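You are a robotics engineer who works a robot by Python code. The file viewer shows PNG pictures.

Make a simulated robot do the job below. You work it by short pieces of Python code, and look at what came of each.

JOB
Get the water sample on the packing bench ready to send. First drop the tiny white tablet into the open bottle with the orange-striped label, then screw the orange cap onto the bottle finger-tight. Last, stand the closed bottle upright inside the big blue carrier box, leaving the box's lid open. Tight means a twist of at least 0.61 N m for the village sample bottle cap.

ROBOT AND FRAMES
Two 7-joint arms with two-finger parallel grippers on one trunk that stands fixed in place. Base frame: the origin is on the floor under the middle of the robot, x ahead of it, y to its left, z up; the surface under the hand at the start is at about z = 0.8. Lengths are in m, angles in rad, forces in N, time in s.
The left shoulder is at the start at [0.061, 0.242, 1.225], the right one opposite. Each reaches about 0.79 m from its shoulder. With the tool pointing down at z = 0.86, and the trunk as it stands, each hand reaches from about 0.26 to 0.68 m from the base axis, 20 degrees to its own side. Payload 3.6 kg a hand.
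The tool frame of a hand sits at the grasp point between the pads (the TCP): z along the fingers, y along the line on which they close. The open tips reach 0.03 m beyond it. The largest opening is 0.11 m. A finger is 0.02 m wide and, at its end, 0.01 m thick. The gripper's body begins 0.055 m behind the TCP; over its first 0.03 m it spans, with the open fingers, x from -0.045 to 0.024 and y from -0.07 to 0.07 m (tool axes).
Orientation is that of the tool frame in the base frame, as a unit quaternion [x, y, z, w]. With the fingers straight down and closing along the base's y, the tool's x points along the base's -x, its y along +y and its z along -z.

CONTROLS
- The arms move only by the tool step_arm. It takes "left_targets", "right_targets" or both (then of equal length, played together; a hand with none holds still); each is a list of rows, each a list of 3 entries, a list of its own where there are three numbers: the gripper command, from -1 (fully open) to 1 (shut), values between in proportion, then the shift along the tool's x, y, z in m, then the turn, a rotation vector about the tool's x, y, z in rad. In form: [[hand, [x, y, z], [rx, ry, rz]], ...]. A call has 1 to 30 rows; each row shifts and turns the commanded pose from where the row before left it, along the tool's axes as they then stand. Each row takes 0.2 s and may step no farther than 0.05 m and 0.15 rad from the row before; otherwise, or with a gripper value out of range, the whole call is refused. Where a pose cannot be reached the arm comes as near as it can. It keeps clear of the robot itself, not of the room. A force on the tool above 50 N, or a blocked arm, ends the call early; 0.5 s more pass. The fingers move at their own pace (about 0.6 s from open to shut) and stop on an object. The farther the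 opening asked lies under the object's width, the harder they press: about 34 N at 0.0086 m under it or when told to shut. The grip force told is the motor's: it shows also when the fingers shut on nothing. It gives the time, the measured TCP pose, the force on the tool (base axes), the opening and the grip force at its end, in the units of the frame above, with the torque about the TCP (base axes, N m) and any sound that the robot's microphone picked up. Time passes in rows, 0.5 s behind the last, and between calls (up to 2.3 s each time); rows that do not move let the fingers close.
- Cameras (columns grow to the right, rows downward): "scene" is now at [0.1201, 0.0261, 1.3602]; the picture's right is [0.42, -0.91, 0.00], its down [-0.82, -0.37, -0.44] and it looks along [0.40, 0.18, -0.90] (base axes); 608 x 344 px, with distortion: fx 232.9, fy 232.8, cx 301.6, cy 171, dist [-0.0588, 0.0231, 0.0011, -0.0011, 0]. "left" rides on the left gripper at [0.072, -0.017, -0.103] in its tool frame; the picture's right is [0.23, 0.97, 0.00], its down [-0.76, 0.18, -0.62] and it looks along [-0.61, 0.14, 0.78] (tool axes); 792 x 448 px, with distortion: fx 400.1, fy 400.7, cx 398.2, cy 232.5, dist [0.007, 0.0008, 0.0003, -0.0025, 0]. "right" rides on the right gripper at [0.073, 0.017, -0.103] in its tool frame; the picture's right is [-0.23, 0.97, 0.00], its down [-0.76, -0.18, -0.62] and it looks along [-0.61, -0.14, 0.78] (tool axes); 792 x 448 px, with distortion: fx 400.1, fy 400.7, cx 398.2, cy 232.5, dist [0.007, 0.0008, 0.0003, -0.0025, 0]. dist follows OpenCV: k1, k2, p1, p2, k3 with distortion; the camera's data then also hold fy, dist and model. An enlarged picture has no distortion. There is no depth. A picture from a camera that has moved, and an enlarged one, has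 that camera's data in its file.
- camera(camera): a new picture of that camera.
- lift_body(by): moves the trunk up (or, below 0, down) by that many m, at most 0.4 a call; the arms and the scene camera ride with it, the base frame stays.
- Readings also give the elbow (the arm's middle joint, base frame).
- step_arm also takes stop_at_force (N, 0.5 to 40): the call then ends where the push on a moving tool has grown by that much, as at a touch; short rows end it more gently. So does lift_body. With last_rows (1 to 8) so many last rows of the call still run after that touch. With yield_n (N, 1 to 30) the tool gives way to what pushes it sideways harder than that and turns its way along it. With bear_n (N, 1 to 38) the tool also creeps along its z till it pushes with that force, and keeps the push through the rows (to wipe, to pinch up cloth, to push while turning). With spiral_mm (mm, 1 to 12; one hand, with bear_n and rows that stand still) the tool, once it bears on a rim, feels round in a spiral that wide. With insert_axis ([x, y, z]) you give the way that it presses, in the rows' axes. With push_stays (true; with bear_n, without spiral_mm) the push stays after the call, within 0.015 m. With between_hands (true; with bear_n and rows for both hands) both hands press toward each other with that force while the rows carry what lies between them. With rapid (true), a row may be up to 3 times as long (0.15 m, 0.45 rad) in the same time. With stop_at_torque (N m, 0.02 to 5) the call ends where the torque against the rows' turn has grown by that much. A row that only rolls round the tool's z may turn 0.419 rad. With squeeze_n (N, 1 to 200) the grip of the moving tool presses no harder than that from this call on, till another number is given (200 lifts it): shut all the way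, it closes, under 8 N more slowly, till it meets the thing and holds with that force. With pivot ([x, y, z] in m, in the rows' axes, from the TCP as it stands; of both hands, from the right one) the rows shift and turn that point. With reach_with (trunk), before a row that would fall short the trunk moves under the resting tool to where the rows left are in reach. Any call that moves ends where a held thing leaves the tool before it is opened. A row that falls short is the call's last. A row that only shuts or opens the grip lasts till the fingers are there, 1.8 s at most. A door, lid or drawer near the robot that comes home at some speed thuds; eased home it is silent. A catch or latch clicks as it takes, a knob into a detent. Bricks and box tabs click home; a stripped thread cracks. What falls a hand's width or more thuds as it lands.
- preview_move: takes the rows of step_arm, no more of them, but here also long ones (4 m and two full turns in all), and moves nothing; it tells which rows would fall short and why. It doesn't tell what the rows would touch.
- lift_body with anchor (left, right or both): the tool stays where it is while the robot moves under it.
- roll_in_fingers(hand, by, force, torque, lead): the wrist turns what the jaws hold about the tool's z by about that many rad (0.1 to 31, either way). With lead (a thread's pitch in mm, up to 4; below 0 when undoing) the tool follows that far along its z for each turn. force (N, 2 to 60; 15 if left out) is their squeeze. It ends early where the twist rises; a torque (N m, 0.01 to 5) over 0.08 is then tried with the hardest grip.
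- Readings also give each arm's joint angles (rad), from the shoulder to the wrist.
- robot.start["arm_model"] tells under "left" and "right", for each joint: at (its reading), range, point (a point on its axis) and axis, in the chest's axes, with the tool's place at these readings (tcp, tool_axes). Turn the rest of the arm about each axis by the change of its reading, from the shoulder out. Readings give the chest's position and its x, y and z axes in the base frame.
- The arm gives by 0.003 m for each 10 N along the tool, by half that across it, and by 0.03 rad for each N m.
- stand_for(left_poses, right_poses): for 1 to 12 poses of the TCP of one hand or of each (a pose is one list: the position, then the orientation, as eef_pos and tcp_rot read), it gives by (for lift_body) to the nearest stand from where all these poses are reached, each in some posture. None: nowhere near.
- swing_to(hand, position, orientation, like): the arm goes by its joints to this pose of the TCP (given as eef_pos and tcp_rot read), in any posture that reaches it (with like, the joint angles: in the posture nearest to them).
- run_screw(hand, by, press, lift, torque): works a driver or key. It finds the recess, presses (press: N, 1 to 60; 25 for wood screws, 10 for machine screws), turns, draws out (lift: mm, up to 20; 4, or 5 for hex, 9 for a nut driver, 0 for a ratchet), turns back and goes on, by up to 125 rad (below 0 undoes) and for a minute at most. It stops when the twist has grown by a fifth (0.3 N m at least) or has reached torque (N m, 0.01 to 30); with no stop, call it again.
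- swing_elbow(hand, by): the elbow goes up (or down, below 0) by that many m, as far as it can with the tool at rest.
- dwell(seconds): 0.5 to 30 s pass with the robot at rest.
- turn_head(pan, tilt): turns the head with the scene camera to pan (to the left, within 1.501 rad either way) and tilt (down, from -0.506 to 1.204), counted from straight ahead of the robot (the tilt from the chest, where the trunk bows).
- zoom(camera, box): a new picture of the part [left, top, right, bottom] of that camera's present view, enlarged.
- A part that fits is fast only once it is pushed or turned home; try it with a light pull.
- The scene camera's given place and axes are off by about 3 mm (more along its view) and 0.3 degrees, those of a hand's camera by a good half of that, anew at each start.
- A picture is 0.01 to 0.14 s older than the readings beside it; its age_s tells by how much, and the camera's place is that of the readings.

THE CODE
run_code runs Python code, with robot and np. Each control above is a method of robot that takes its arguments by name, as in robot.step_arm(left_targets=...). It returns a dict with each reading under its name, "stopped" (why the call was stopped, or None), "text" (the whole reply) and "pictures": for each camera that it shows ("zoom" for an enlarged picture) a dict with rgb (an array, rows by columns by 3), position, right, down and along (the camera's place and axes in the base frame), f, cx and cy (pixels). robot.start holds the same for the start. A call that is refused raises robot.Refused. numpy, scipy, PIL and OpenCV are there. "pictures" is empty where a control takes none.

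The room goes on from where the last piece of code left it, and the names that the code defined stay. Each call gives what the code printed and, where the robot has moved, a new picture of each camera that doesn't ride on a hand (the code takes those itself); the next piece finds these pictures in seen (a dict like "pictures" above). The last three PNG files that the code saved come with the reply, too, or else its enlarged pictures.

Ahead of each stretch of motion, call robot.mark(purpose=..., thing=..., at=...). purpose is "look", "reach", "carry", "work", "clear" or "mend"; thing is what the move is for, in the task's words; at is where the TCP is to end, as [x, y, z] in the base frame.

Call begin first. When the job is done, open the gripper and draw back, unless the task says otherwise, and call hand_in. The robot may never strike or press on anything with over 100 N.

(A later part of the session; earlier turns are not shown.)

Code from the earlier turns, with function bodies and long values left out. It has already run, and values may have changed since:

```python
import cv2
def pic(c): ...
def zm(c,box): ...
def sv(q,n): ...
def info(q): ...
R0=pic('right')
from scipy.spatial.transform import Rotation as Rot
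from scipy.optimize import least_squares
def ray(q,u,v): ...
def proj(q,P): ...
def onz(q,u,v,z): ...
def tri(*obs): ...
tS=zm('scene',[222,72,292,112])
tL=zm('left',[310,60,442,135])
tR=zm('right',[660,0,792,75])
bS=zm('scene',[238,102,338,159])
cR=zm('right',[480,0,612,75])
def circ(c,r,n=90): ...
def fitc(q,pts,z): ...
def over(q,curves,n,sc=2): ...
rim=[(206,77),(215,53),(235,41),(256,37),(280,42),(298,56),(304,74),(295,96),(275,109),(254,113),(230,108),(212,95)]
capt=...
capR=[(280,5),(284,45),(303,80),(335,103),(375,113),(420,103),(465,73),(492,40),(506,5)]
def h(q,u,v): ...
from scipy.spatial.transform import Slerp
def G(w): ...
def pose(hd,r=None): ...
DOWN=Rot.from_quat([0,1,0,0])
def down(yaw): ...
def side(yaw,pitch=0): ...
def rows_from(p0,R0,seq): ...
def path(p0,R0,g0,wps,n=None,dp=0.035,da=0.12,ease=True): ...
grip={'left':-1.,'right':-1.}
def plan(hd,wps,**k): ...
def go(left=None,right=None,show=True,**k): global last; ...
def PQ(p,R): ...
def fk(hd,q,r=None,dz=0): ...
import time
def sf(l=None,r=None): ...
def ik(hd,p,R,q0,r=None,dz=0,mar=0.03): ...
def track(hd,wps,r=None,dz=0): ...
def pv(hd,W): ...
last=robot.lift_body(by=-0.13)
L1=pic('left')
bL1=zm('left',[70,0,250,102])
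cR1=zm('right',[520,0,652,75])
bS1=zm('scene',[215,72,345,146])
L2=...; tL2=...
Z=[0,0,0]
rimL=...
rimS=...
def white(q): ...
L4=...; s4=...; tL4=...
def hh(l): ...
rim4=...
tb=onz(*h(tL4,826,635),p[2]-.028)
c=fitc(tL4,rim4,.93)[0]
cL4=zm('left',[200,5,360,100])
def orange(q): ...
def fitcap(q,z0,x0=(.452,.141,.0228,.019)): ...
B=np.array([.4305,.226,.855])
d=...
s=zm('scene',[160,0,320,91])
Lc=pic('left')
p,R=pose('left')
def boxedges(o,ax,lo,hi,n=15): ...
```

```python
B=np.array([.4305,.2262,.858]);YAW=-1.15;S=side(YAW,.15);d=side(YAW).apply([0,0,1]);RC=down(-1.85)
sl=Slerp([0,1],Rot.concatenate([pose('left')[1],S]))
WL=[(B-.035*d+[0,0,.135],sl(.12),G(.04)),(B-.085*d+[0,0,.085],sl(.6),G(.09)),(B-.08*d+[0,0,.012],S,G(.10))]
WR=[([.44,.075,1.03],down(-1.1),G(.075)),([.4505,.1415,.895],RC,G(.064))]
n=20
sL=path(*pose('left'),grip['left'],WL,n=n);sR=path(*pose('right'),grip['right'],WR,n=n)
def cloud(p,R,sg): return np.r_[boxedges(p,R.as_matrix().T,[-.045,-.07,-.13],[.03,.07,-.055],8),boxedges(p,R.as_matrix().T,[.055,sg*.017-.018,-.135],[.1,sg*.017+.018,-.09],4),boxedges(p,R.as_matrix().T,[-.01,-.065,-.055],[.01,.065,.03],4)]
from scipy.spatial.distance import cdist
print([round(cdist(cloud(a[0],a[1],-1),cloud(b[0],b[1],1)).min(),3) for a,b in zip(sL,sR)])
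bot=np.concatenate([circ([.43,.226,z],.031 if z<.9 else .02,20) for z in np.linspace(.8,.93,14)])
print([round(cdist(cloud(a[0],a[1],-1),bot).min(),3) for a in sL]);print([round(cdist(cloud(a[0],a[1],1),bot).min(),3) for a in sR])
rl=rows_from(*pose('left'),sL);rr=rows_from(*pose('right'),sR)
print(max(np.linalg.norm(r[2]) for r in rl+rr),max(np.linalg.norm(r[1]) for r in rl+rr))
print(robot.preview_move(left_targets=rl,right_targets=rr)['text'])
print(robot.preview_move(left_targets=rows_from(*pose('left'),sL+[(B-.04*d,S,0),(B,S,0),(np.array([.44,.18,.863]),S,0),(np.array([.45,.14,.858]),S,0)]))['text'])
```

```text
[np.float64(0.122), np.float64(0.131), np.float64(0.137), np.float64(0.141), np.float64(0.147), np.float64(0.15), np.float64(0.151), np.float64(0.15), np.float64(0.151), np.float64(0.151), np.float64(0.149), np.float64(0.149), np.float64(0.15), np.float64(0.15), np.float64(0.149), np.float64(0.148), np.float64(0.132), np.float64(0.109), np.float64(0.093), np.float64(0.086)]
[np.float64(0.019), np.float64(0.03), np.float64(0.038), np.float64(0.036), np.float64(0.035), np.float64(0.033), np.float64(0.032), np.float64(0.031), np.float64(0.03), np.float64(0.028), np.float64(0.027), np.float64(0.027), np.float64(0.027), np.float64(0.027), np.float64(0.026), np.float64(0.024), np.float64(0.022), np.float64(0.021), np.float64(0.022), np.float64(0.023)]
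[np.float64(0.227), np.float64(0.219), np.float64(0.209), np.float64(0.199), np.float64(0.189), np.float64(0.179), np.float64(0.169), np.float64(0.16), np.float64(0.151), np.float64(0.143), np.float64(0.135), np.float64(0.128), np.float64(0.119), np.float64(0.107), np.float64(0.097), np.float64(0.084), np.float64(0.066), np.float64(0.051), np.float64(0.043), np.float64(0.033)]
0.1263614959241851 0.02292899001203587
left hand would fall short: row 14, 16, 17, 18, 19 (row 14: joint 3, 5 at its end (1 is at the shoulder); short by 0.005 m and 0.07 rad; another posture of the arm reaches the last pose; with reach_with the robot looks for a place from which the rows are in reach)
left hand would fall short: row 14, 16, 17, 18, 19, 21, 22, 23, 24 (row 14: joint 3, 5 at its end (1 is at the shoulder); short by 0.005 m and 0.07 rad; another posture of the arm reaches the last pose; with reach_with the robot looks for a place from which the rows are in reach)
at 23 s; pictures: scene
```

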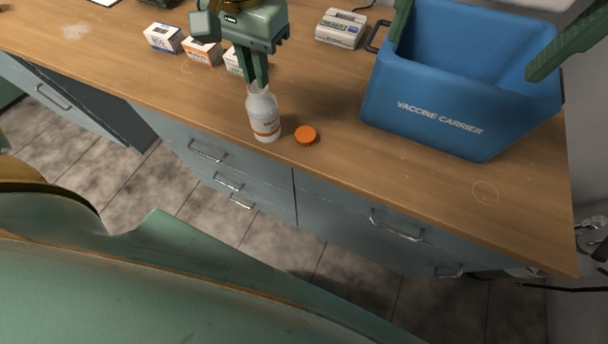

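```python
q0=np.array(last['left_joint angles'])
def simswing(q1,verbose=False):
    out=[]
    for t in np.linspace(0,1,21):
        p,R,pts=fk('left',q0+(q1-q0)*t);c=cloud(p,R,-1);out.append([*p,cdist(c,bot).min(),c[:,2].min()])
    out=np.array(out)
    if verbose: print(out[::2])
    return out[1:,3].min(),out[:,4].min()
for yaw in(-.9,-1.15):
  for pit in(.0,.15):
    S_=side(yaw,pit);d_=side(yaw).apply([0,0,1])
    for qq in([0.3,1.2,-.4,1.9,2.6,-1.2,1.9],[0,.6,.3,1.8,2.5,-1.6,2.2]):
        q1,e=ik('left',B-.085*d_+[0,0,.03],S_,np.array(qq),mar=.12);print(yaw,pit,q1,round(e,4),fk('left',q1)[2][3],simswing(q1))
simswing(q1,True)
for yaw in(-1.0,-1.15,-1.3):
  for pit in(0,.15):
    for mode in range(3):
        S_=side(yaw,pit);d_=side(yaw).apply([0,0,1]);sl=Slerp([0,1],Rot.concatenate([pose('left')[1],S_]))
        mid=[sl(.6),side(yaw,.8),Rot.from_euler('y',-.8)*DOWN][mode]
        W=[(B-.035*d_+[0,0,.135],Slerp([0,1],Rot.concatenate([pose('left')[1],mid]))(.2),0),(B-.085*d_+[0,0,.085],mid,0),(B-.08*d_+[0,0,.012],S_,0)]
        s_=path(*pose('left'),0,W,n=24)
        print(yaw,pit,mode,round((pose('left')[1].inv()*S_).magnitude(),2),robot.preview_move(left_targets=rows_from(*pose('left'),s_+[(B-.04*d_,S_,0),(B,S_,0),(np.array([.44,.18,.863]),S_,0),(np.array([.45,.14,.858]),S_,0)]))['text'][:130])
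```

```text
-0.9 0.0 [-0.4734  0.6728  0.456   2.2017  2.5758 -0.9461  1.8759] 0.0 [-0.0297  0.4468  0.897 ] (np.float64(0.002229625986446035), np.float64(0.8429798878687682))
-0.9 0.0 [-0.2569  0.3377  0.5808  2.2018  2.3786 -1.3649  2.2844] 0.0 [-0.0115  0.3608  0.8268] (np.float64(0.0038395113411118084), np.float64(0.8429885665546757))
-0.9 0.15 [-0.5113  0.7364  0.5131  2.2699  2.385  -0.9048  2.0749] 0.0 [-0.0276  0.4625  0.9133] (np.float64(0.0027804692688802005), np.float64(0.8517009735367579))
-0.9 0.15 [-0.2681  0.4037  0.5989  2.2701  2.2484 -1.3654  2.4344] 0.0 [-0.0106  0.38    0.8358] (np.float64(0.0024641626793960123), np.float64(0.8517122553707397))
-1.15 0.0 [-0.2389  0.7665  0.3762  1.9862  2.7423 -1.3124  2.017 ] 0.0 [0.0289 0.4665 0.8871] (np.float64(0.0022245528214408037), np.float64(0.8429952741664526))
-1.15 0.0 [-0.1237  0.5641  0.4675  1.9862  2.629  -1.5408  2.266 ] 0.0 [0.0379 0.4203 0.8433] (np.float64(0.002851287560971121), np.float64(0.8429954202593135))
-1.15 0.15 [-0.337   0.9307  0.3955  2.0505  2.6816 -1.1647  2.002 ] 0.0 [0.0309 0.4993 0.9292] (np.float64(0.003090621136772345), np.float64(0.8517087249512735))
-1.15 0.15 [-0.1421  0.6343  0.4829  2.0507  2.5161 -1.5126  2.3573] 0.0 [0.0382 0.4381 0.8571] (np.float64(0.0031721905929251643), np.float64(0.8517170224855877))
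[[0.43   0.2243 0.9737 0.0139 0.9436]
 [0.4201 0.1766 0.9619 0.0042 0.922 ]
 [0.408  0.136  0.9575 0.0128 0.9078]
 [0.3982 0.1059 0.9601 0.0369 0.9024]
 [0.3942 0.0892 0.9667 0.0325 0.9042]
 [0.3976 0.0878 0.9725 0.0215 0.9097]
 [0.4068 0.1027 0.9727 0.0049 0.9144]
 [0.4175 0.1337 0.9633 0.008  0.9047]
 [0.4232 0.1795 0.9435 0.0054 0.8854]
 [0.4175 0.2374 0.9163 0.0032 0.8662]
 [0.3958 0.3038 0.888  0.0271 0.8517]]
-1.0 0 0 2.48 every row is in reach
-1.0 0 1 2.48 left hand would fall short: row 22, 23, 24, 25, 26, 27, 28 (row 22: joint 3, 5 at its end (1 is at the shoulder); short by 0.004 m
-1.0 0 2 2.48 left hand would fall short: row 4, 5, 6, 7, 8, 9, 10, 11, 12, 20, 21, 22, 23, 24, 25, 26, 27, 28 (row 4: joint 4 at its end (1 is 
-1.0 0.15 0 2.43 every row is in reach
-1.0 0.15 1 2.43 left hand would fall short: row 23, 24, 25, 26, 27, 28 (row 23: joint 3, 5 at its end (1 is at the shoulder); short by 0.005 m and
-1.0 0.15 2 2.43 left hand would fall short: row 4, 5, 6, 7, 8, 9, 10, 11, 12, 13 (row 4: joint 4 at its end (1 is at the shoulder); short by 0.021
-1.15 0 0 2.38 every row is in reach
-1.15 0 1 2.38 left hand would fall short: row 22, 23, 24, 25, 26, 27, 28 (row 22: joint 3, 5 at its end (1 is at the shoulder); short by 0.011 m
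-1.15 0 2 2.38 left hand would fall short: row 4, 5, 6, 7, 8, 9, 10, 11 (row 4: joint 4 at its end (1 is at the shoulder); short by 0.017 m and 0
-1.15 0.15 0 2.33 every row is in reach
-1.15 0.15 1 2.33 left hand would fall short: row 23, 24, 25, 26, 27, 28 (row 23: joint 3, 5 at its end (1 is at the shoulder); short by 0.012 m and
-1.15 0.15 2 2.33 left hand would fall short: row 4, 5, 6, 7, 8, 9, 10, 11 (row 4: joint 4 at its end (1 is at the shoulder); short by 0.016 m and 0
-1.3 0 0 2.29 every row is in reach
-1.3 0 1 2.29 left hand would fall short: row 21, 22, 23, 24, 25, 26, 27, 28 (row 21: joint 3, 5 at its end (1 is at the shoulder); short by 0.0
-1.3 0 2 2.29 left hand would fall short: row 4, 5, 6, 7, 8, 9, 10 (row 4: joint 4 at its end (1 is at the shoulder); short by 0.011 m and 0.087
-1.3 0.15 0 2.22 every row is in reach
-1.3 0.15 1 2.22 left hand would fall short: row 22, 23, 24, 25, 26, 27, 28 (row 22: joint 3, 5 at its end (1 is at the shoulder); short by 0.012 m
-1.3 0.15 2 2.22 left hand would fall short: row 4, 5, 6, 7, 8, 9, 10 (row 4: joint 4 at its end (1 is at the shoulder); short by 0.009 m and 0.07
at 23 s; pictures: scene
```

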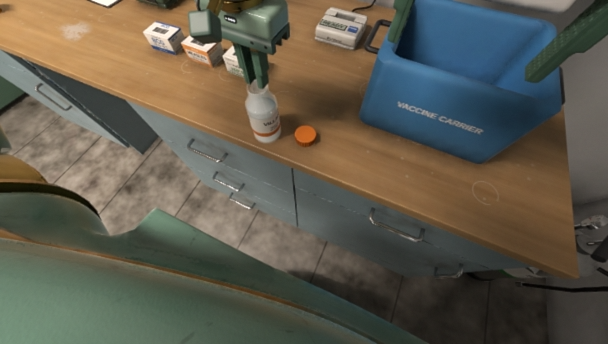

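```python
def side2(yaw,pit): return side(yaw,pit)*Rot.from_euler('z',np.pi)
for yaw in(0,-.25,-.5,-.75,-1.0):
  for pit in(.25,.4):
    S_=side2(yaw,pit);d_=side(yaw).apply([0,0,1]);sl=Slerp([0,1],Rot.concatenate([pose('left')[1],S_]));B_=np.array([.4305,.2262,.866])-.008*d_
    W=[(B_-.035*d_+[0,0,.13],sl(.15),0),(B_-.075*d_+[0,0,.085],sl(.6),0),(B_-.065*d_+[0,0,.02],S_,0)]
    W2=[(B_-.03*d_+[0,0,.008],S_,0),(B_,S_,0),(B_+[.005,-.045,.006],S_,0),(B_+[.01,-.09,0],S_,0)]
    s_=path(*pose('left'),0,W,n=18)
    print(yaw,pit,round((pose('left')[1].inv()*S_).magnitude(),2),robot.preview_move(left_targets=rows_from(*pose('left'),s_+W2))['text'][:150])
    track('left',W+[W2[1],W2[3]])
```

```text
0 0.25 1.33 left hand would fall short: row 5, 6, 7, 8, 9, 10, 11, 12, 13, 14, 15, 16, 17, 18 (row 5: joint 4 at its end (1 is at the shoulder); short by 0.009 m 
[0.3875 0.2262 0.996 ] [ 2.5   1.04 -1.94  2.44  2.3  -1.71  1.81] 0.0 elbow [0.2518 0.4984 1.1981]
[0.3475 0.2262 0.951 ] [ 2.52  0.9  -2.13  2.48  1.86 -1.53  2.  ] 0.1098 elbow [0.2784 0.4706 1.2193]
[0.3575 0.2262 0.886 ] [ 1.25  0.88 -2.35  2.48 -0.03 -2.56  2.92] 0.0586 elbow [0.2764 0.4697 0.961 ]
[0.4225 0.2262 0.866 ] [ 1.55  0.91 -2.36  2.48  0.11 -2.19  2.79] 0.0221 elbow [0.3017 0.4751 1.0184]
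[0.4325 0.1362 0.866 ] [ 1.32  0.65 -1.98  2.47  0.46 -2.46  2.71] 0.0 elbow [0.3336 0.4093 0.9573]
0 0.4 1.18 left hand would fall short: row 5, 6, 7, 8, 9, 10, 11, 12, 13, 14, 15, 16, 17, 18 (row 5: joint 4 at its end (1 is at the shoulder); short by 0.007 m 
[0.3875 0.2262 0.996 ] [ 2.5   1.04 -1.94  2.42  2.33 -1.72  1.8 ] 0.0 elbow [0.2531 0.4972 1.1991]
[0.3475 0.2262 0.951 ] [ 2.51  0.94 -2.12  2.48  1.92 -1.54  1.94] 0.0976 elbow [0.2717 0.4791 1.2126]
[0.3575 0.2262 0.886 ] [ 1.3   0.84 -2.35  2.48  0.14 -2.57  2.97] 0.078 elbow [0.2897 0.4612 0.9646]
[0.4225 0.2262 0.866 ] [ 1.65  0.88 -2.37  2.48  0.25 -2.09  2.76] 0.0374 elbow [0.3128 0.4703 1.0361]
[0.4325 0.1362 0.866 ] [ 1.4   0.63 -1.94  2.48  0.7  -2.46  2.75] 0.0089 elbow [0.3472 0.4028 0.9742]
-0.25 0.25 1.34 left hand would fall short: row 5, 6, 7, 8, 9, 10, 11, 12, 13, 14, 15, 16, 17, 18 (row 5: joint 4 at its end (1 is at the shoulder); short by 0.009 m 
[0.3888 0.2368 0.996 ] [ 2.48  1.11 -1.93  2.43  2.3  -1.72  1.73] 0.0 elbow [0.2399 0.5093 1.1861]
[0.3501 0.2467 0.951 ] [ 2.5   1.5  -2.15  2.48  1.83 -1.28  1.13] 0.1014 elbow [0.1505 0.5519 1.1087]
[0.3598 0.2443 0.886 ] [ 1.46  1.38 -2.46  2.48 -0.9  -1.42  2.55] 0.0512 elbow [0.1693 0.5453 1.0445]
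[0.4227 0.2282 0.866 ] [ 1.56  1.22 -2.32  2.48 -0.45 -1.43  2.4 ] 0.0174 elbow [0.2243 0.5276 1.041 ]
[0.4327 0.1382 0.866 ] [ 1.37  0.83 -2.05  2.48 -0.03 -1.84  2.35] 0.0085 elbow [0.3063 0.456  0.9821]
-0.25 0.4 1.19 left hand would fall short: row 5, 6, 7, 8, 9, 10, 11, 12, 13, 14, 15, 16, 17, 18 (row 5: joint 4 at its end (1 is at the shoulder); short by 0.007 m 
[0.3888 0.2368 0.996 ] [ 2.49  1.1  -1.93  2.42  2.33 -1.73  1.72] 0.0 elbow [0.2419 0.5077 1.1878]
[0.3501 0.2467 0.951 ] [ 2.49  1.4  -2.11  2.48  1.9  -1.38  1.27] 0.0912 elbow [0.1748 0.5457 1.1287]
[0.3598 0.2443 0.886 ] [ 1.63  1.48 -2.54  2.48 -0.89 -1.12  2.47] 0.0684 elbow [0.1464 0.5513 1.0605]
[0.4227 0.2282 0.866 ] [ 1.71  1.23 -2.39  2.48 -0.32 -1.27  2.31] 0.0316 elbow [0.2257 0.5297 1.0588]
[0.4327 0.1382 0.866 ] [ 1.49  0.8  -2.07  2.48  0.2  -1.83  2.36] 0.0212 elbow [0.3249 0.4474 1.0033]
-0.5 0.25 1.39 left hand would fall short: row 5, 6, 7, 8, 9, 10, 11, 12, 13, 14, 15, 16, 17, 18 (row 5: joint 4 at its end (1 is at the shoulder); short by 0.006 m 
[0.3928 0.2468 0.996 ] [ 2.47  1.16 -1.92  2.41  2.31 -1.73  1.64] 0.0 elbow [0.2299 0.5175 1.1755]
[0.3577 0.266  0.951 ] [ 2.56  1.8  -2.22  2.48  1.89 -1.2   0.68] 0.0752 elbow [0.0828 0.5515 1.0475]
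[0.3664 0.2612 0.886 ] [ 1.85  1.79 -2.54  2.48  1.5   0.54 -0.89] 0.025 elbow [0.055  0.5504 1.0666]
[0.4235 0.23   0.866 ] [ 1.84  1.39 -2.5   2.48  1.95  0.91 -1.34] 0.0002 elbow [0.1785 0.5462 1.0708]
[0.4335 0.14   0.866 ] [ 1.66  0.95 -2.33  2.48  2.04  1.39 -1.61] 0.0043 elbow [0.2983 0.4843 1.0432]
-0.5 0.4 1.25 left hand would fall short: row 5, 6, 7, 8, 9, 10, 11, 12, 13, 14, 15, 16, 17, 18 (row 5: joint 4 at its end (1 is at the shoulder); short by 0.004 m 
[0.3928 0.2468 0.996 ] [ 2.47  1.15 -1.92  2.4   2.33 -1.74  1.63] 0.0 elbow [0.2326 0.5156 1.1777]
[0.3577 0.266  0.951 ] [ 2.51  1.68 -2.15  2.48  1.93 -1.29  0.83] 0.0689 elbow [0.1087 0.5551 1.0744]
[0.3664 0.2612 0.886 ] [ 2.03  1.9  -2.54  2.48 -0.96 -0.16  2.02] 0.0384 elbow [0.0281 0.543  1.0508]
[0.4235 0.23   0.866 ] [ 1.93  1.42 -2.49  2.48 -0.48 -0.73  2.06] 0.0119 elbow [0.1714 0.5482 1.0769]
[0.4335 0.14   0.866 ] [ 1.71  0.97 -2.27  2.48 -0.13 -1.25  2.18] 0.0162 elbow [0.2972 0.4871 1.054 ]
-0.75 0.25 1.48 left hand would fall short: row 6, 7, 8, 9, 10, 11, 12, 13, 14, 15, 16, 17, 18 (row 6: joint 4 at its end (1 is at the shoulder); short by 0.009 m and
[0.399  0.2555 0.996 ] [ 2.45  1.2  -1.91  2.38  2.32 -1.73  1.54] 0.0 elbow [0.2228 0.523  1.1672]
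[0.3698 0.2828 0.951 ] [ 2.55  1.9  -2.21  2.48  1.94 -1.19  0.46] 0.0432 elbow [0.0586 0.5449 1.0263]
[0.3771 0.276  0.886 ] [ 2.17  2.02 -2.54  2.44  2.68 -0.2  -1.66] 0.001 elbow [0.0008 0.5305 1.0281]
[0.4246 0.2317 0.866 ] [ 1.95  1.49 -2.51  2.37  1.66  0.46 -0.83] 0.0002 elbow [0.1496 0.552  1.0747]
[0.4346 0.1417 0.866 ] [ 1.84  1.06 -2.45  2.43  2.02  0.92 -1.31] 0.0 elbow [0.2739 0.5059 1.0746]
-0.75 0.4 1.35 left hand would fall short: row 6, 7, 8, 9, 10, 11, 12, 13, 14, 15, 16, 17, 18 (row 6: joint 4 at its end (1 is at the shoulder); short by 0.005 m and
[0.399  0.2555 0.996 ] [ 2.45  1.18 -1.92  2.37  2.34 -1.74  1.54] 0.0 elbow [0.226  0.5209 1.1698]
[0.3698 0.2828 0.951 ] [ 2.5   1.8  -2.14  2.48  1.96 -1.26  0.58] 0.0396 elbow [0.0792 0.5517 1.0507]
[0.3771 0.276  0.886 ] [ 2.34  2.11 -2.54  2.48  1.72 -0.45 -0.54] 0.0015 elbow [-0.0096  0.5182  0.9984]
[0.4246 0.2317 0.866 ] [ 2.09  1.52 -2.54  2.42  2.39  0.28 -1.4 ] 0.0002 elbow [0.142  0.5531 1.0777]
[0.4346 0.1417 0.866 ] [ 1.92  1.08 -2.41  2.47  2.39  0.82 -1.5 ] 0.0 elbow [0.2722 0.5075 1.0876]
-1.0 0.25 1.59 left hand would fall short: row 8, 9, 10, 11, 13 (row 8: joint 4 at its end (1 is at the shoulder); short by 0.01 m and 0.105 rad; another posture of 
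[0.4073 0.2624 0.996 ] [ 2.43  1.22 -1.9   2.34  2.33 -1.72  1.45] 0.0 elbow [0.2193 0.5259 1.1616]
[0.3857 0.296  0.951 ] [ 2.47  1.91 -2.15  2.48  1.96 -1.14  0.32] 0.0094 elbow [0.0519 0.5448 1.0307]
[0.3911 0.2876 0.886 ] [ 2.29  1.92 -2.54  2.24  2.83 -0.59 -1.56] 0.0015 elbow [0.0363 0.5414 1.03  ]
[0.4262 0.2329 0.866 ] [ 2.21  1.61 -2.54  2.32  2.83 -0.2  -1.65] 0.0312 elbow [0.1179 0.5547 1.0716]
[0.4362 0.1429 0.866 ] [ 1.97  1.1  -2.52  2.3   1.66  0.57 -0.79] 0.0001 elbow [0.2643 0.5124 1.0933]
-1.0 0.4 1.48 left hand would fall short: row 9, 10 (row 9: joint 4 at its end (1 is at the shoulder); short by 0.01 m and 0.087 rad; another posture of the arm rea
[0.4073 0.2624 0.996 ] [ 2.43  1.2  -1.91  2.33  2.35 -1.74  1.45] 0.0 elbow [0.2229 0.5237 1.1643]
[0.3857 0.296  0.951 ] [ 2.43  1.83 -2.09  2.48  1.98 -1.21  0.42] 0.0077 elbow [0.069  0.5504 1.0491]
[0.3911 0.2876 0.886 ] [ 2.42  1.98 -2.54  2.29  2.35 -0.69 -1.01] 0.0001 elbow [0.0294 0.5348 1.0099]
[0.4262 0.2329 0.866 ] [ 1.33  1.53 -1.67  2.28  2.83 -0.17 -1.66] 0.0016 elbow [0.1398 0.553  1.0708]
[0.4362 0.1429 0.866 ] [ 1.59  1.25 -1.96  2.35  2.83  0.23 -1.8 ] 0.0 elbow [0.225  0.5293 1.054 ]
at 23 s; pictures: scene
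```

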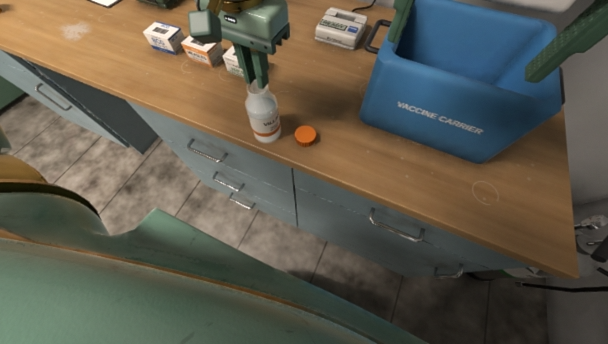

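```python
import itertools
B=np.array([.4305,.2262,.858]);res=[]
t0=time.time()
for yaw,pit,(o1,o2) in itertools.product((-1.05,-1.2),(.05,.15),[((0,0,0),(0,0,0)),((.02,0,0),(.03,0,0)),((.02,0,.01),(.03,0,.04)),((0,0,.01),(0,0,.04)),((.03,0,.0),(.06,0,.02))]):
    S_=side(yaw,pit);d_=side(yaw).apply([0,0,1]);sl=Slerp([0,1],Rot.concatenate([pose('left')[1],S_]))
    W=[(B-.035*d_+[0,0,.135]+o1,sl(.12),0),(B-.095*d_+[0,0,.09]+o2,sl(.6),0),(B-.09*d_+[0,0,.012],S_,0)]
    ok=[]
    for n in(19,20,22,24,27):
        s_=path(*pose('left'),0,W,n=n)
        t=robot.preview_move(left_targets=rows_from(*pose('left'),s_+[(B,S_,0),(np.array([.45,.14,.858]),S_,0)]))['text']
        ok.append('ok' if 'every' in t else t[28:].split('(')[0])
    print(yaw,pit,o1,o2,ok)
print(time.time()-t0)
```

```text
-1.05 0.05 (0, 0, 0) (0, 0, 0) ['ok', 'ok', 'ok', 'ok', 'ok']
-1.05 0.05 (0.02, 0, 0) (0.03, 0, 0) ['ok', 'ok', 'ok', 'ok', 'ok']
-1.05 0.05 (0.02, 0, 0.01) (0.03, 0, 0.04) ['ok', 'ok', 'ok', 'ok', 'ok']
-1.05 0.05 (0, 0, 0.01) (0, 0, 0.04) ['ok', 'ok', 'ok', 'ok', 'ok']
-1.05 0.05 (0.03, 0, 0.0) (0.06, 0, 0.02) ['ok', 'ok', 'ok', 'ok', 'ok']
-1.05 0.15 (0, 0, 0) (0, 0, 0) ['ok', 'ok', 'ok', 'ok', 'ok']
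-1.05 0.15 (0.02, 0, 0) (0.03, 0, 0) ['ok', 'ok', 'ok', 'ok', 'ok']
-1.05 0.15 (0.02, 0, 0.01) (0.03, 0, 0.04) ['ok', 'ok', 'ok', 'ok', 'ok']
-1.05 0.15 (0, 0, 0.01) (0, 0, 0.04) ['row 18, 19, 20, 21 ', 'row 19, 20, 21, 22 ', 'row 20, 21, 22, 23, 24 ', 'row 22, 23, 24, 25, 26 ', 'row 25, 26, 27, 28, 29 ']
-1.05 0.15 (0.03, 0, 0.0) (0.06, 0, 0.02) ['ok', 'ok', 'ok', 'ok', 'ok']
-1.2 0.05 (0, 0, 0) (0, 0, 0) ['ok', 'ok', 'ok', 'ok', 'ok']
-1.2 0.05 (0.02, 0, 0) (0.03, 0, 0) ['ok', 'ok', 'ok', 'ok', 'ok']
-1.2 0.05 (0.02, 0, 0.01) (0.03, 0, 0.04) ['row 8, 9, 10, 11, 12, 13 ', 'row 9, 10, 11, 12, 13, 14 ', 'row 10, 11, 12, 13, 14, 15 ', 'row 11, 12, 13, 14, 15, 16, 17 ', 'row 12, 13, 14, 15, 16, 17, 18, 19 ']
-1.2 0.05 (0, 0, 0.01) (0, 0, 0.04) ['row 8, 9, 10, 11, 12, 13 ', 'row 9, 10, 11, 12, 13, 14 ', 'row 9, 10, 11, 12, 13, 14, 15, 16 ', 'row 10, 11, 12, 13, 14, 15, 16, 17 ', 'row 11, 12, 13, 14, 15, 16, 17, 18, 19 ']
-1.2 0.05 (0.03, 0, 0.0) (0.06, 0, 0.02) ['row 10 ', 'row 11 ', 'ok', 'ok', 'ok']
-1.2 0.15 (0, 0, 0) (0, 0, 0) ['ok', 'ok', 'ok', 'ok', 'ok']
-1.2 0.15 (0.02, 0, 0) (0.03, 0, 0) ['ok', 'ok', 'ok', 'ok', 'ok']
-1.2 0.15 (0.02, 0, 0.01) (0.03, 0, 0.04) ['row 10, 11 ', 'row 10, 11 ', 'row 11, 12, 13 ', 'row 12, 13, 14 ', 'row 14, 15, 16 ']
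-1.2 0.15 (0, 0, 0.01) (0, 0, 0.04) ['row 9, 10, 11, 12 ', 'row 10, 11, 12 ', 'row 11, 12, 13 ', 'row 11, 12, 13, 14, 15 ', 'row 14, 15, 16, 17 ']
-1.2 0.15 (0.03, 0, 0.0) (0.06, 0, 0.02) ['ok', 'ok', 'ok', 'ok', 'ok']
27.709622144699097
at 23 s; pictures: scene
```

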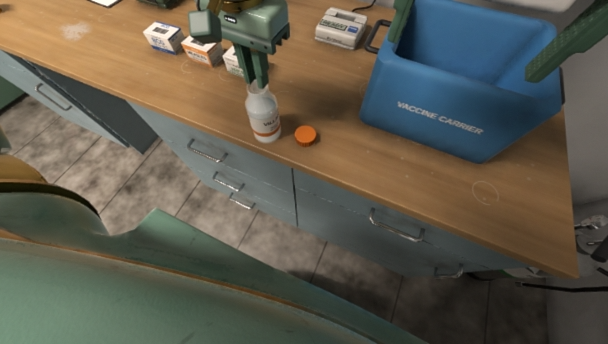

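```python
YAW=-1.1;S=side(YAW,.1);d=side(YAW).apply([0,0,1]);B=np.array([.4305,.2262,.86])
sl=Slerp([0,1],Rot.concatenate([pose('left')[1],S]))
WL=[(B-.035*d+[.015,0,.136],sl(.12),G(.04)),(B-.10*d+[.025,0,.093],sl(.6),G(.08)),(B-.095*d+[0,0,.014],S,G(.10))]
n=22
sL=path(*pose('left'),grip['left'],WL,n=n);sR=path(*pose('right'),grip['right'],WR,n=n)
print(min(cdist(cloud(a[0],a[1],-1),cloud(b[0],b[1],1)).min() for a,b in zip(sL,sR)),np.array([cdist(cloud(a[0],a[1],-1),bot).min() for a in sL]))
rl=rows_from(*pose('left'),sL);rr=rows_from(*pose('right'),sR)
pr=robot.preview_move(left_targets=rl,right_targets=rr)['text'];print(pr)
if 'every' in pr:
    robot.mark(purpose='reach',thing='orange cap (right hand) and open bottle (left hand)',at=[.4505,.1415,.833])
    go(left=rl,right=rr)
    R5=pic('right');L5=pic('left');sv(R5,'a');sv(L5,'b');s5=zm('scene',[160,50,380,175]);over(s5,[],'c')
```

```text
0.09793970287461025 [0.0187 0.0304 0.0394 0.0399 0.0394 0.0389 0.0388 0.0393 0.0402 0.0414
 0.0424 0.0418 0.0406 0.0391 0.038  0.0381 0.0397 0.0372 0.0366 0.0351
 0.0364 0.0366]
every row is in reach
t: 30.0
left_eef_pos: [0.3869, 0.3115, 0.8728]
left_tcp_rot: [0.631, -0.389, 0.574, 0.349]
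left_wrist_force: [0.5, -0.5, 0.9]
left_moment: [0.01, 0.0, 0.0]
left_grip_width: 0.1003
left_grip_force: 0.0
left_joint angles: [-0.309, 0.737, 0.445, 2.03, 2.621, -1.295, 2.063]
left_elbow: [0.0131, 0.4606, 0.8887]
right_eef_pos: [0.4509, 0.1417, 0.8954]
right_tcp_rot: [0.799, 0.602, 0.001, 0.002]
right_wrist_force: [-0.2, 1.3, 0.2]
right_moment: [0.0, 0.0, 0.0]
right_grip_width: 0.0637
right_grip_force: 0.1
right_joint angles: [1.936, -0.234, -1.737, 1.288, -1.929, 1.707, -0.312]
right_elbow: [0.4035, -0.1385, 1.1222]
left joints allow a turn about the tool's z of: [6.283, -1.222]
right joints allow a turn about the tool's z of: [3.665, -2.618]
trunk travel left (down, up): [-0.21, 0.553]
chest position: [0.0862, 0.0008, 1.0972]
chest axes: [[0.9708, 0.0, -0.2401], [0.0, 1.0, -0.0002], [0.2401, 0.0002, 0.9708]]
head pan, tilt: [0.429, 1.112]
at 30 s; pictures: scene, a.png, b.png, c.png
```

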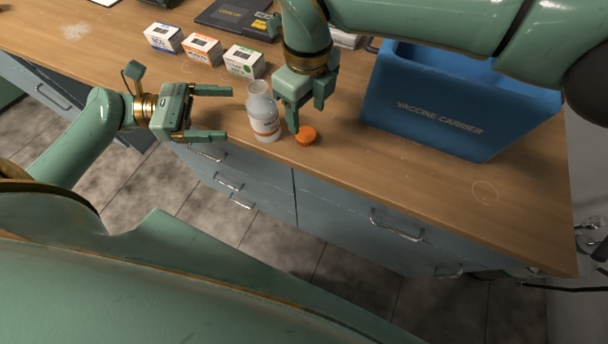

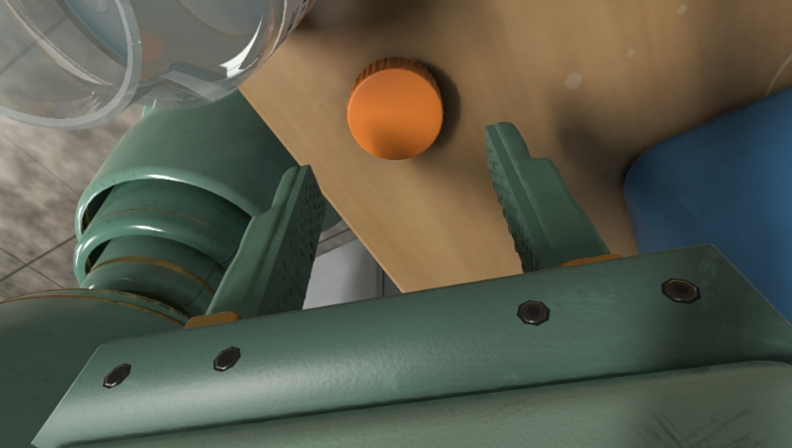

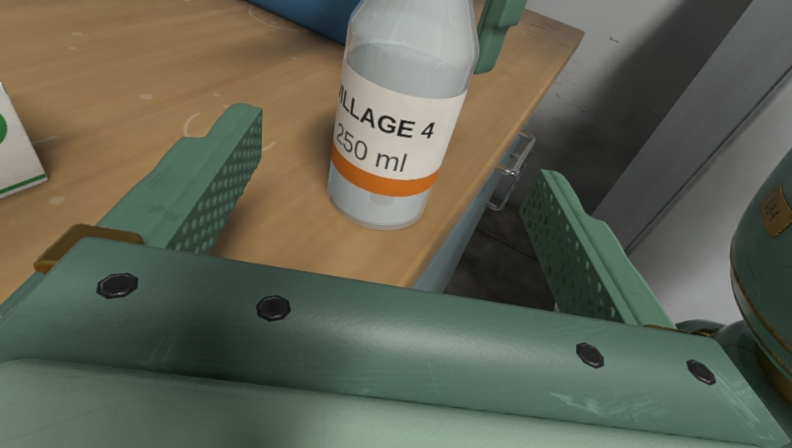

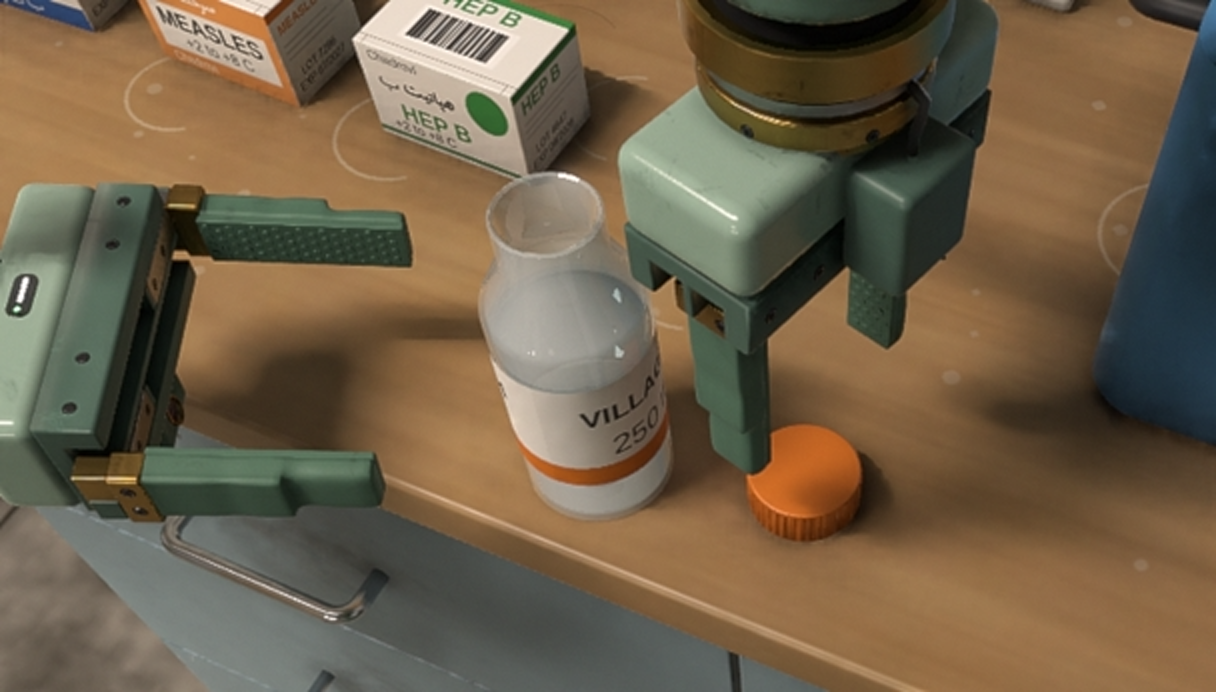

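```python
c5=zm('right',[265,45,545,215]);p,R=pose('right')
over(c5,[circ([.4495,.1415,z],.0228) for z in(.796,.814)]+[boxedges(p,R.as_matrix().T,[-.01,-.0319,0],[.01,.0319,.03],20)],'a')
b5=zm('left',[270,20,530,240]);over(b5,[circ([.4297,.2262,z],r) for z,r in[(.796,.0307),(.865,.0307),(.89,.0307)]],'b')
print(R5['position'],R.inv().apply(np.array([.43,.226,.9])-p))
```

```text
[0.4866 0.2051 0.9986] [ 0.0753 -0.0433 -0.0049]
at 30 s; pictures: a.png, b.png
```

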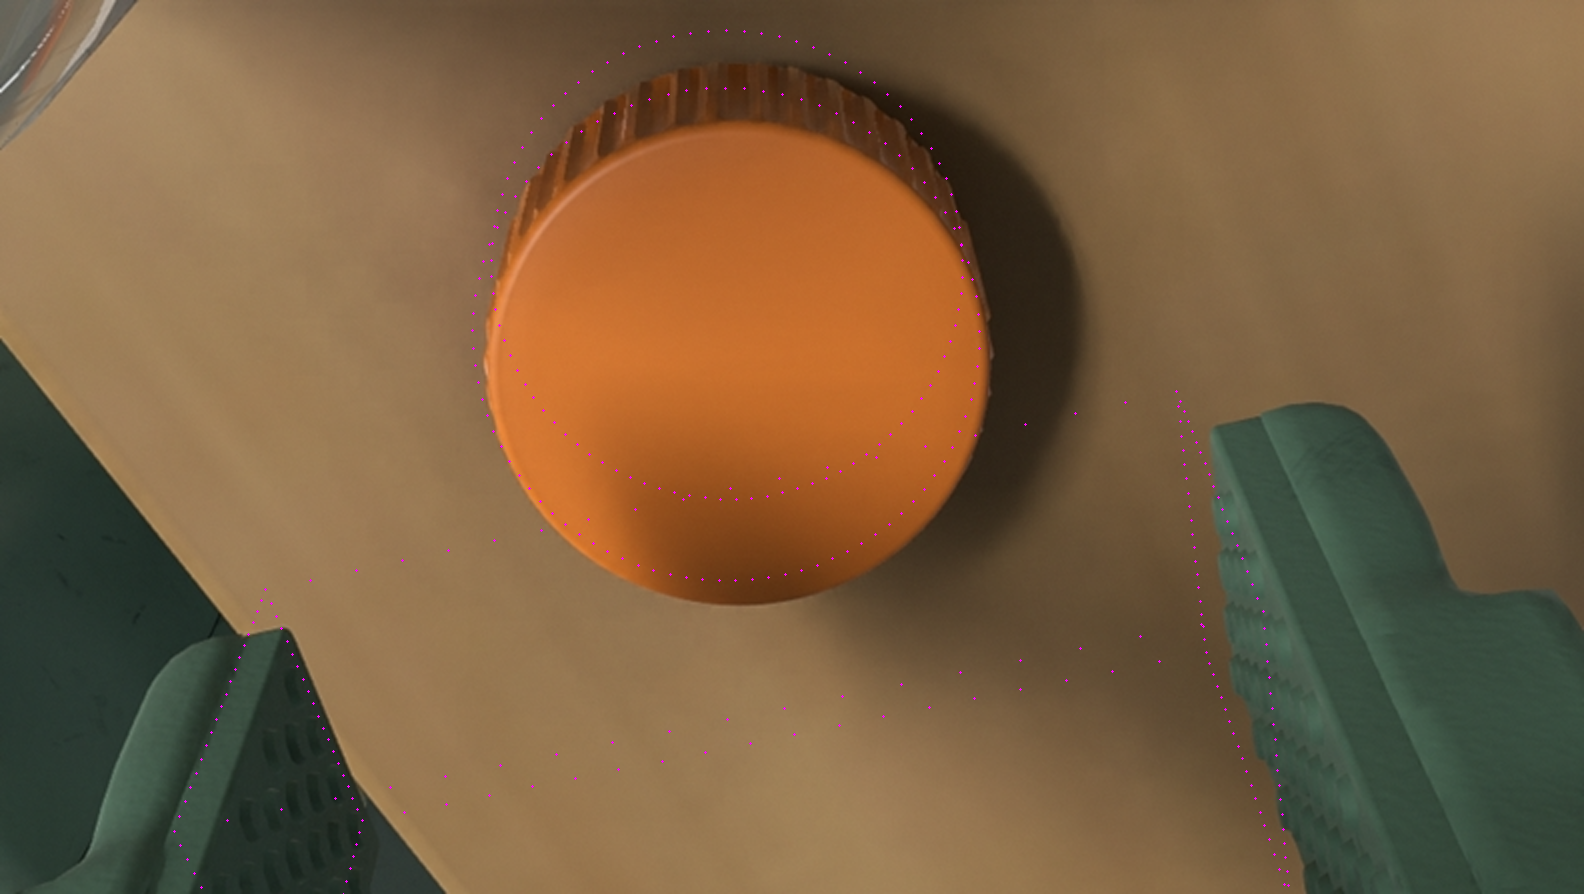

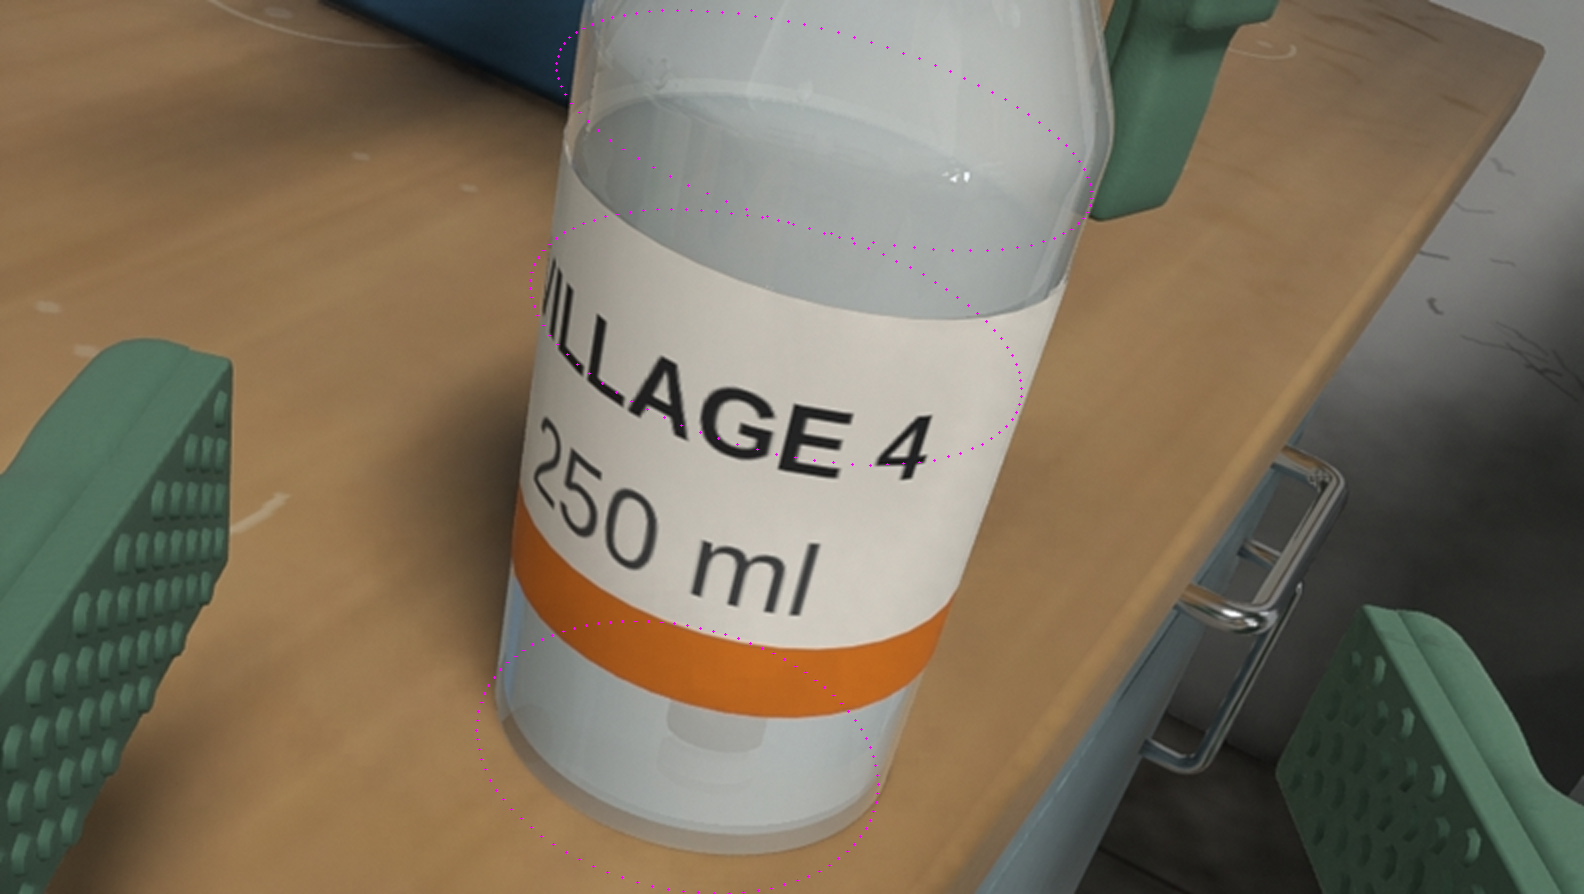

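```python
def cor(q,x):
    A=np.stack([q['right'],q['down'],q['along']],1);n=dict(q);n['position']=q['position']+A@x[:3]
    A2=A@Rot.from_rotvec(x[3:]).as_matrix();n['right'],n['down'],n['along']=A2.T;return n
pL2=(np.array([0.5344,0.3893,0.8594]),Rot.from_quat([-0.001,1.0,-0.002,-0.001]))
FT=[('L',tL2,pL2,.0291,hh([(558,290),(1183,428),(1068,775)]),[(1,-1),(1,1),(-1,1)]),
    ('L',b5,pose('left'),.1003,hh([(232,360),(228,560),(1365,606),(1276,772)]),[(1,-1),(-1,-1),(1,1),(-1,1)]),
    ('R',c5,pose('right'),.0637,hh([(288,628),(1213,428)]),[(1,-1),(1,1)]),
    ('R',R0,pose('right',robot.start),.1098,[(253,177),(273,216),(552,112),(552,163)],[(1,-1),(-1,-1),(1,1),(-1,1)])]
PT=[([('S',tS,275,258),('L',tL,394.5,195.5),('R',tR,512.5,119),('L',*h(tL2,786,307)),('L',L1,370,137),('S',*h(bS1,164,82))],.803),
    ([('S',tS,400,291),('L',tL,172,174),('R',tR,240,212),('L',L2,279.5,121)],.8),
    ([('S',tS,433,267),('L',tL,138,233),('R',tR,196,292),('L',L2,263.5,151)],.8),
    ([('S',tS,243,194),('L',tL,497,327),('R',tR,622,212)],.8),
    ([('S',tS,73,278),('L',tL,725,92),('L',L2,580.5,78.5),('S',*h(s4,88,364))],.8),
    ([('S',bS,586,185),('S',*h(bS1,1094,420)),('R',cR,223,422),('R',R5,573.5,80.5),('L',L4,69,50)],.8)]
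capc5=hh([(494,370),(510,270),(560,195),(640,140),(740,120),(840,140),(920,200),(972,280),(990,365),(970,465),(910,545),(830,590),(742,604),(650,587),(570,540),(515,465)])
capL4=hh([(343,420),(375,290),(470,185),(620,143),(770,180),(900,280),(985,430),(1007,560),(970,700),(870,800),(735,831),(580,790),(450,690),(365,550)])
CI=[(0,'S',bS,rim),(0,'S',bS1,rimS),(0,'L',bL1,rimL),(0,'L',tL4,rim4),(0,'R',R5,[(0,105),(30,121),(70,129),(105,120),(130,98),(141,60),(137,20)]),(1,'S',bS,capt),(1,'R',cR,capR),(1,'R',c5,capc5),(1,'L',cL4,capL4)]
def resid(x,parts=False):
    C={'S':x[0:6],'L':x[6:12],'R':x[12:18]};cs=x[18:26].reshape(2,4);pts=x[27:].reshape(-1,2);e=x[26];r=[]
    r.append(np.r_[x[0:3]/.003,x[3:6]/.005,x[6:9]/.002,x[9:12]/.003,x[12:15]/.002,x[15:18]/.003,(e-.0006)/.0003])
    for c,q,(p,R),w,uv,sg in FT:
        q=cor(q,C[c]);r.append(np.concatenate([(lambda o,d,P:np.cross(P-o,d))(*ray(q,*a),p+R.apply([.01*s[0],s[1]*(w/2+e),.03])) for a,s in zip(uv,sg)])/.0004)
    for (ob,z),xy in zip(PT,pts):
        r.append(np.concatenate([onz(cor(q,C[c]),u,v,z)[:2]-xy for c,q,u,v in ob])/.001)
    for k,c,q,uv in CI:
        q=cor(q,C[c]);r.append(np.array([np.linalg.norm(onz(q,u,v,cs[k,2])[:2]-cs[k,:2])-cs[k,3] for u,v in uv])/.0015)
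    return r if parts else np.concatenate(r)
x0=np.r_[np.zeros(18),.43,.226,.93,.019,.45,.141,.816,.0225,.0006,np.concatenate([onz(*ob[0][1:],z)[:2] for ob,z in PT])]
sol=least_squares(resid,x0,x_scale=.001,loss='soft_l1');X=sol.x
print(X[:18].reshape(3,6),X[18:26].reshape(2,4),X[26]);print([round(float(np.abs(a).max()),1) for a in resid(X,True)])
CAL={'scene':X[0:6],'left':X[6:12],'right':X[12:18]}
def zc(c,box): return cor(zm(c,box),CAL[c])
RIM=X[18:22];CAP=X[22:26]
print(fitc(cor(c5,CAL['right']),capc5,CAP[2]))
over(cor(b5,CAL['left']),[circ([*RIM[:2],z],r) for z,r in[(.80,.03),(.865,.03),(.895,.03)]],'b')
over(cor(c5,CAL['right']),[circ([*CAP[:2],z],CAP[3]) for z in(.8,CAP[2])],'a')
```

```text
[[ 0.0034 -0.0006  0.0035  0.0073 -0.0069 -0.0001]
 [-0.0016  0.002   0.0031  0.0024 -0.0024 -0.0011]
 [-0.0006 -0.0029  0.0004 -0.0015  0.003   0.0007]] [[0.4323 0.2255 0.9304 0.019 ]
 [0.4509 0.1415 0.8165 0.0223]] 0.0004565880877431401
[1.5, 3.3, 3.0, 3.5, 2.2, 0.7, 0.5, 0.5, 0.3, 0.4, 102.5, 0.4, 0.6, 0.3, 0.5, 1.3, 0.3, 0.6, 0.3, 0.4]
(array([0.4511, 0.1416, 0.0222]), np.float64(0.0003089026913252954))
at 30 s; pictures: b.png, a.png
```

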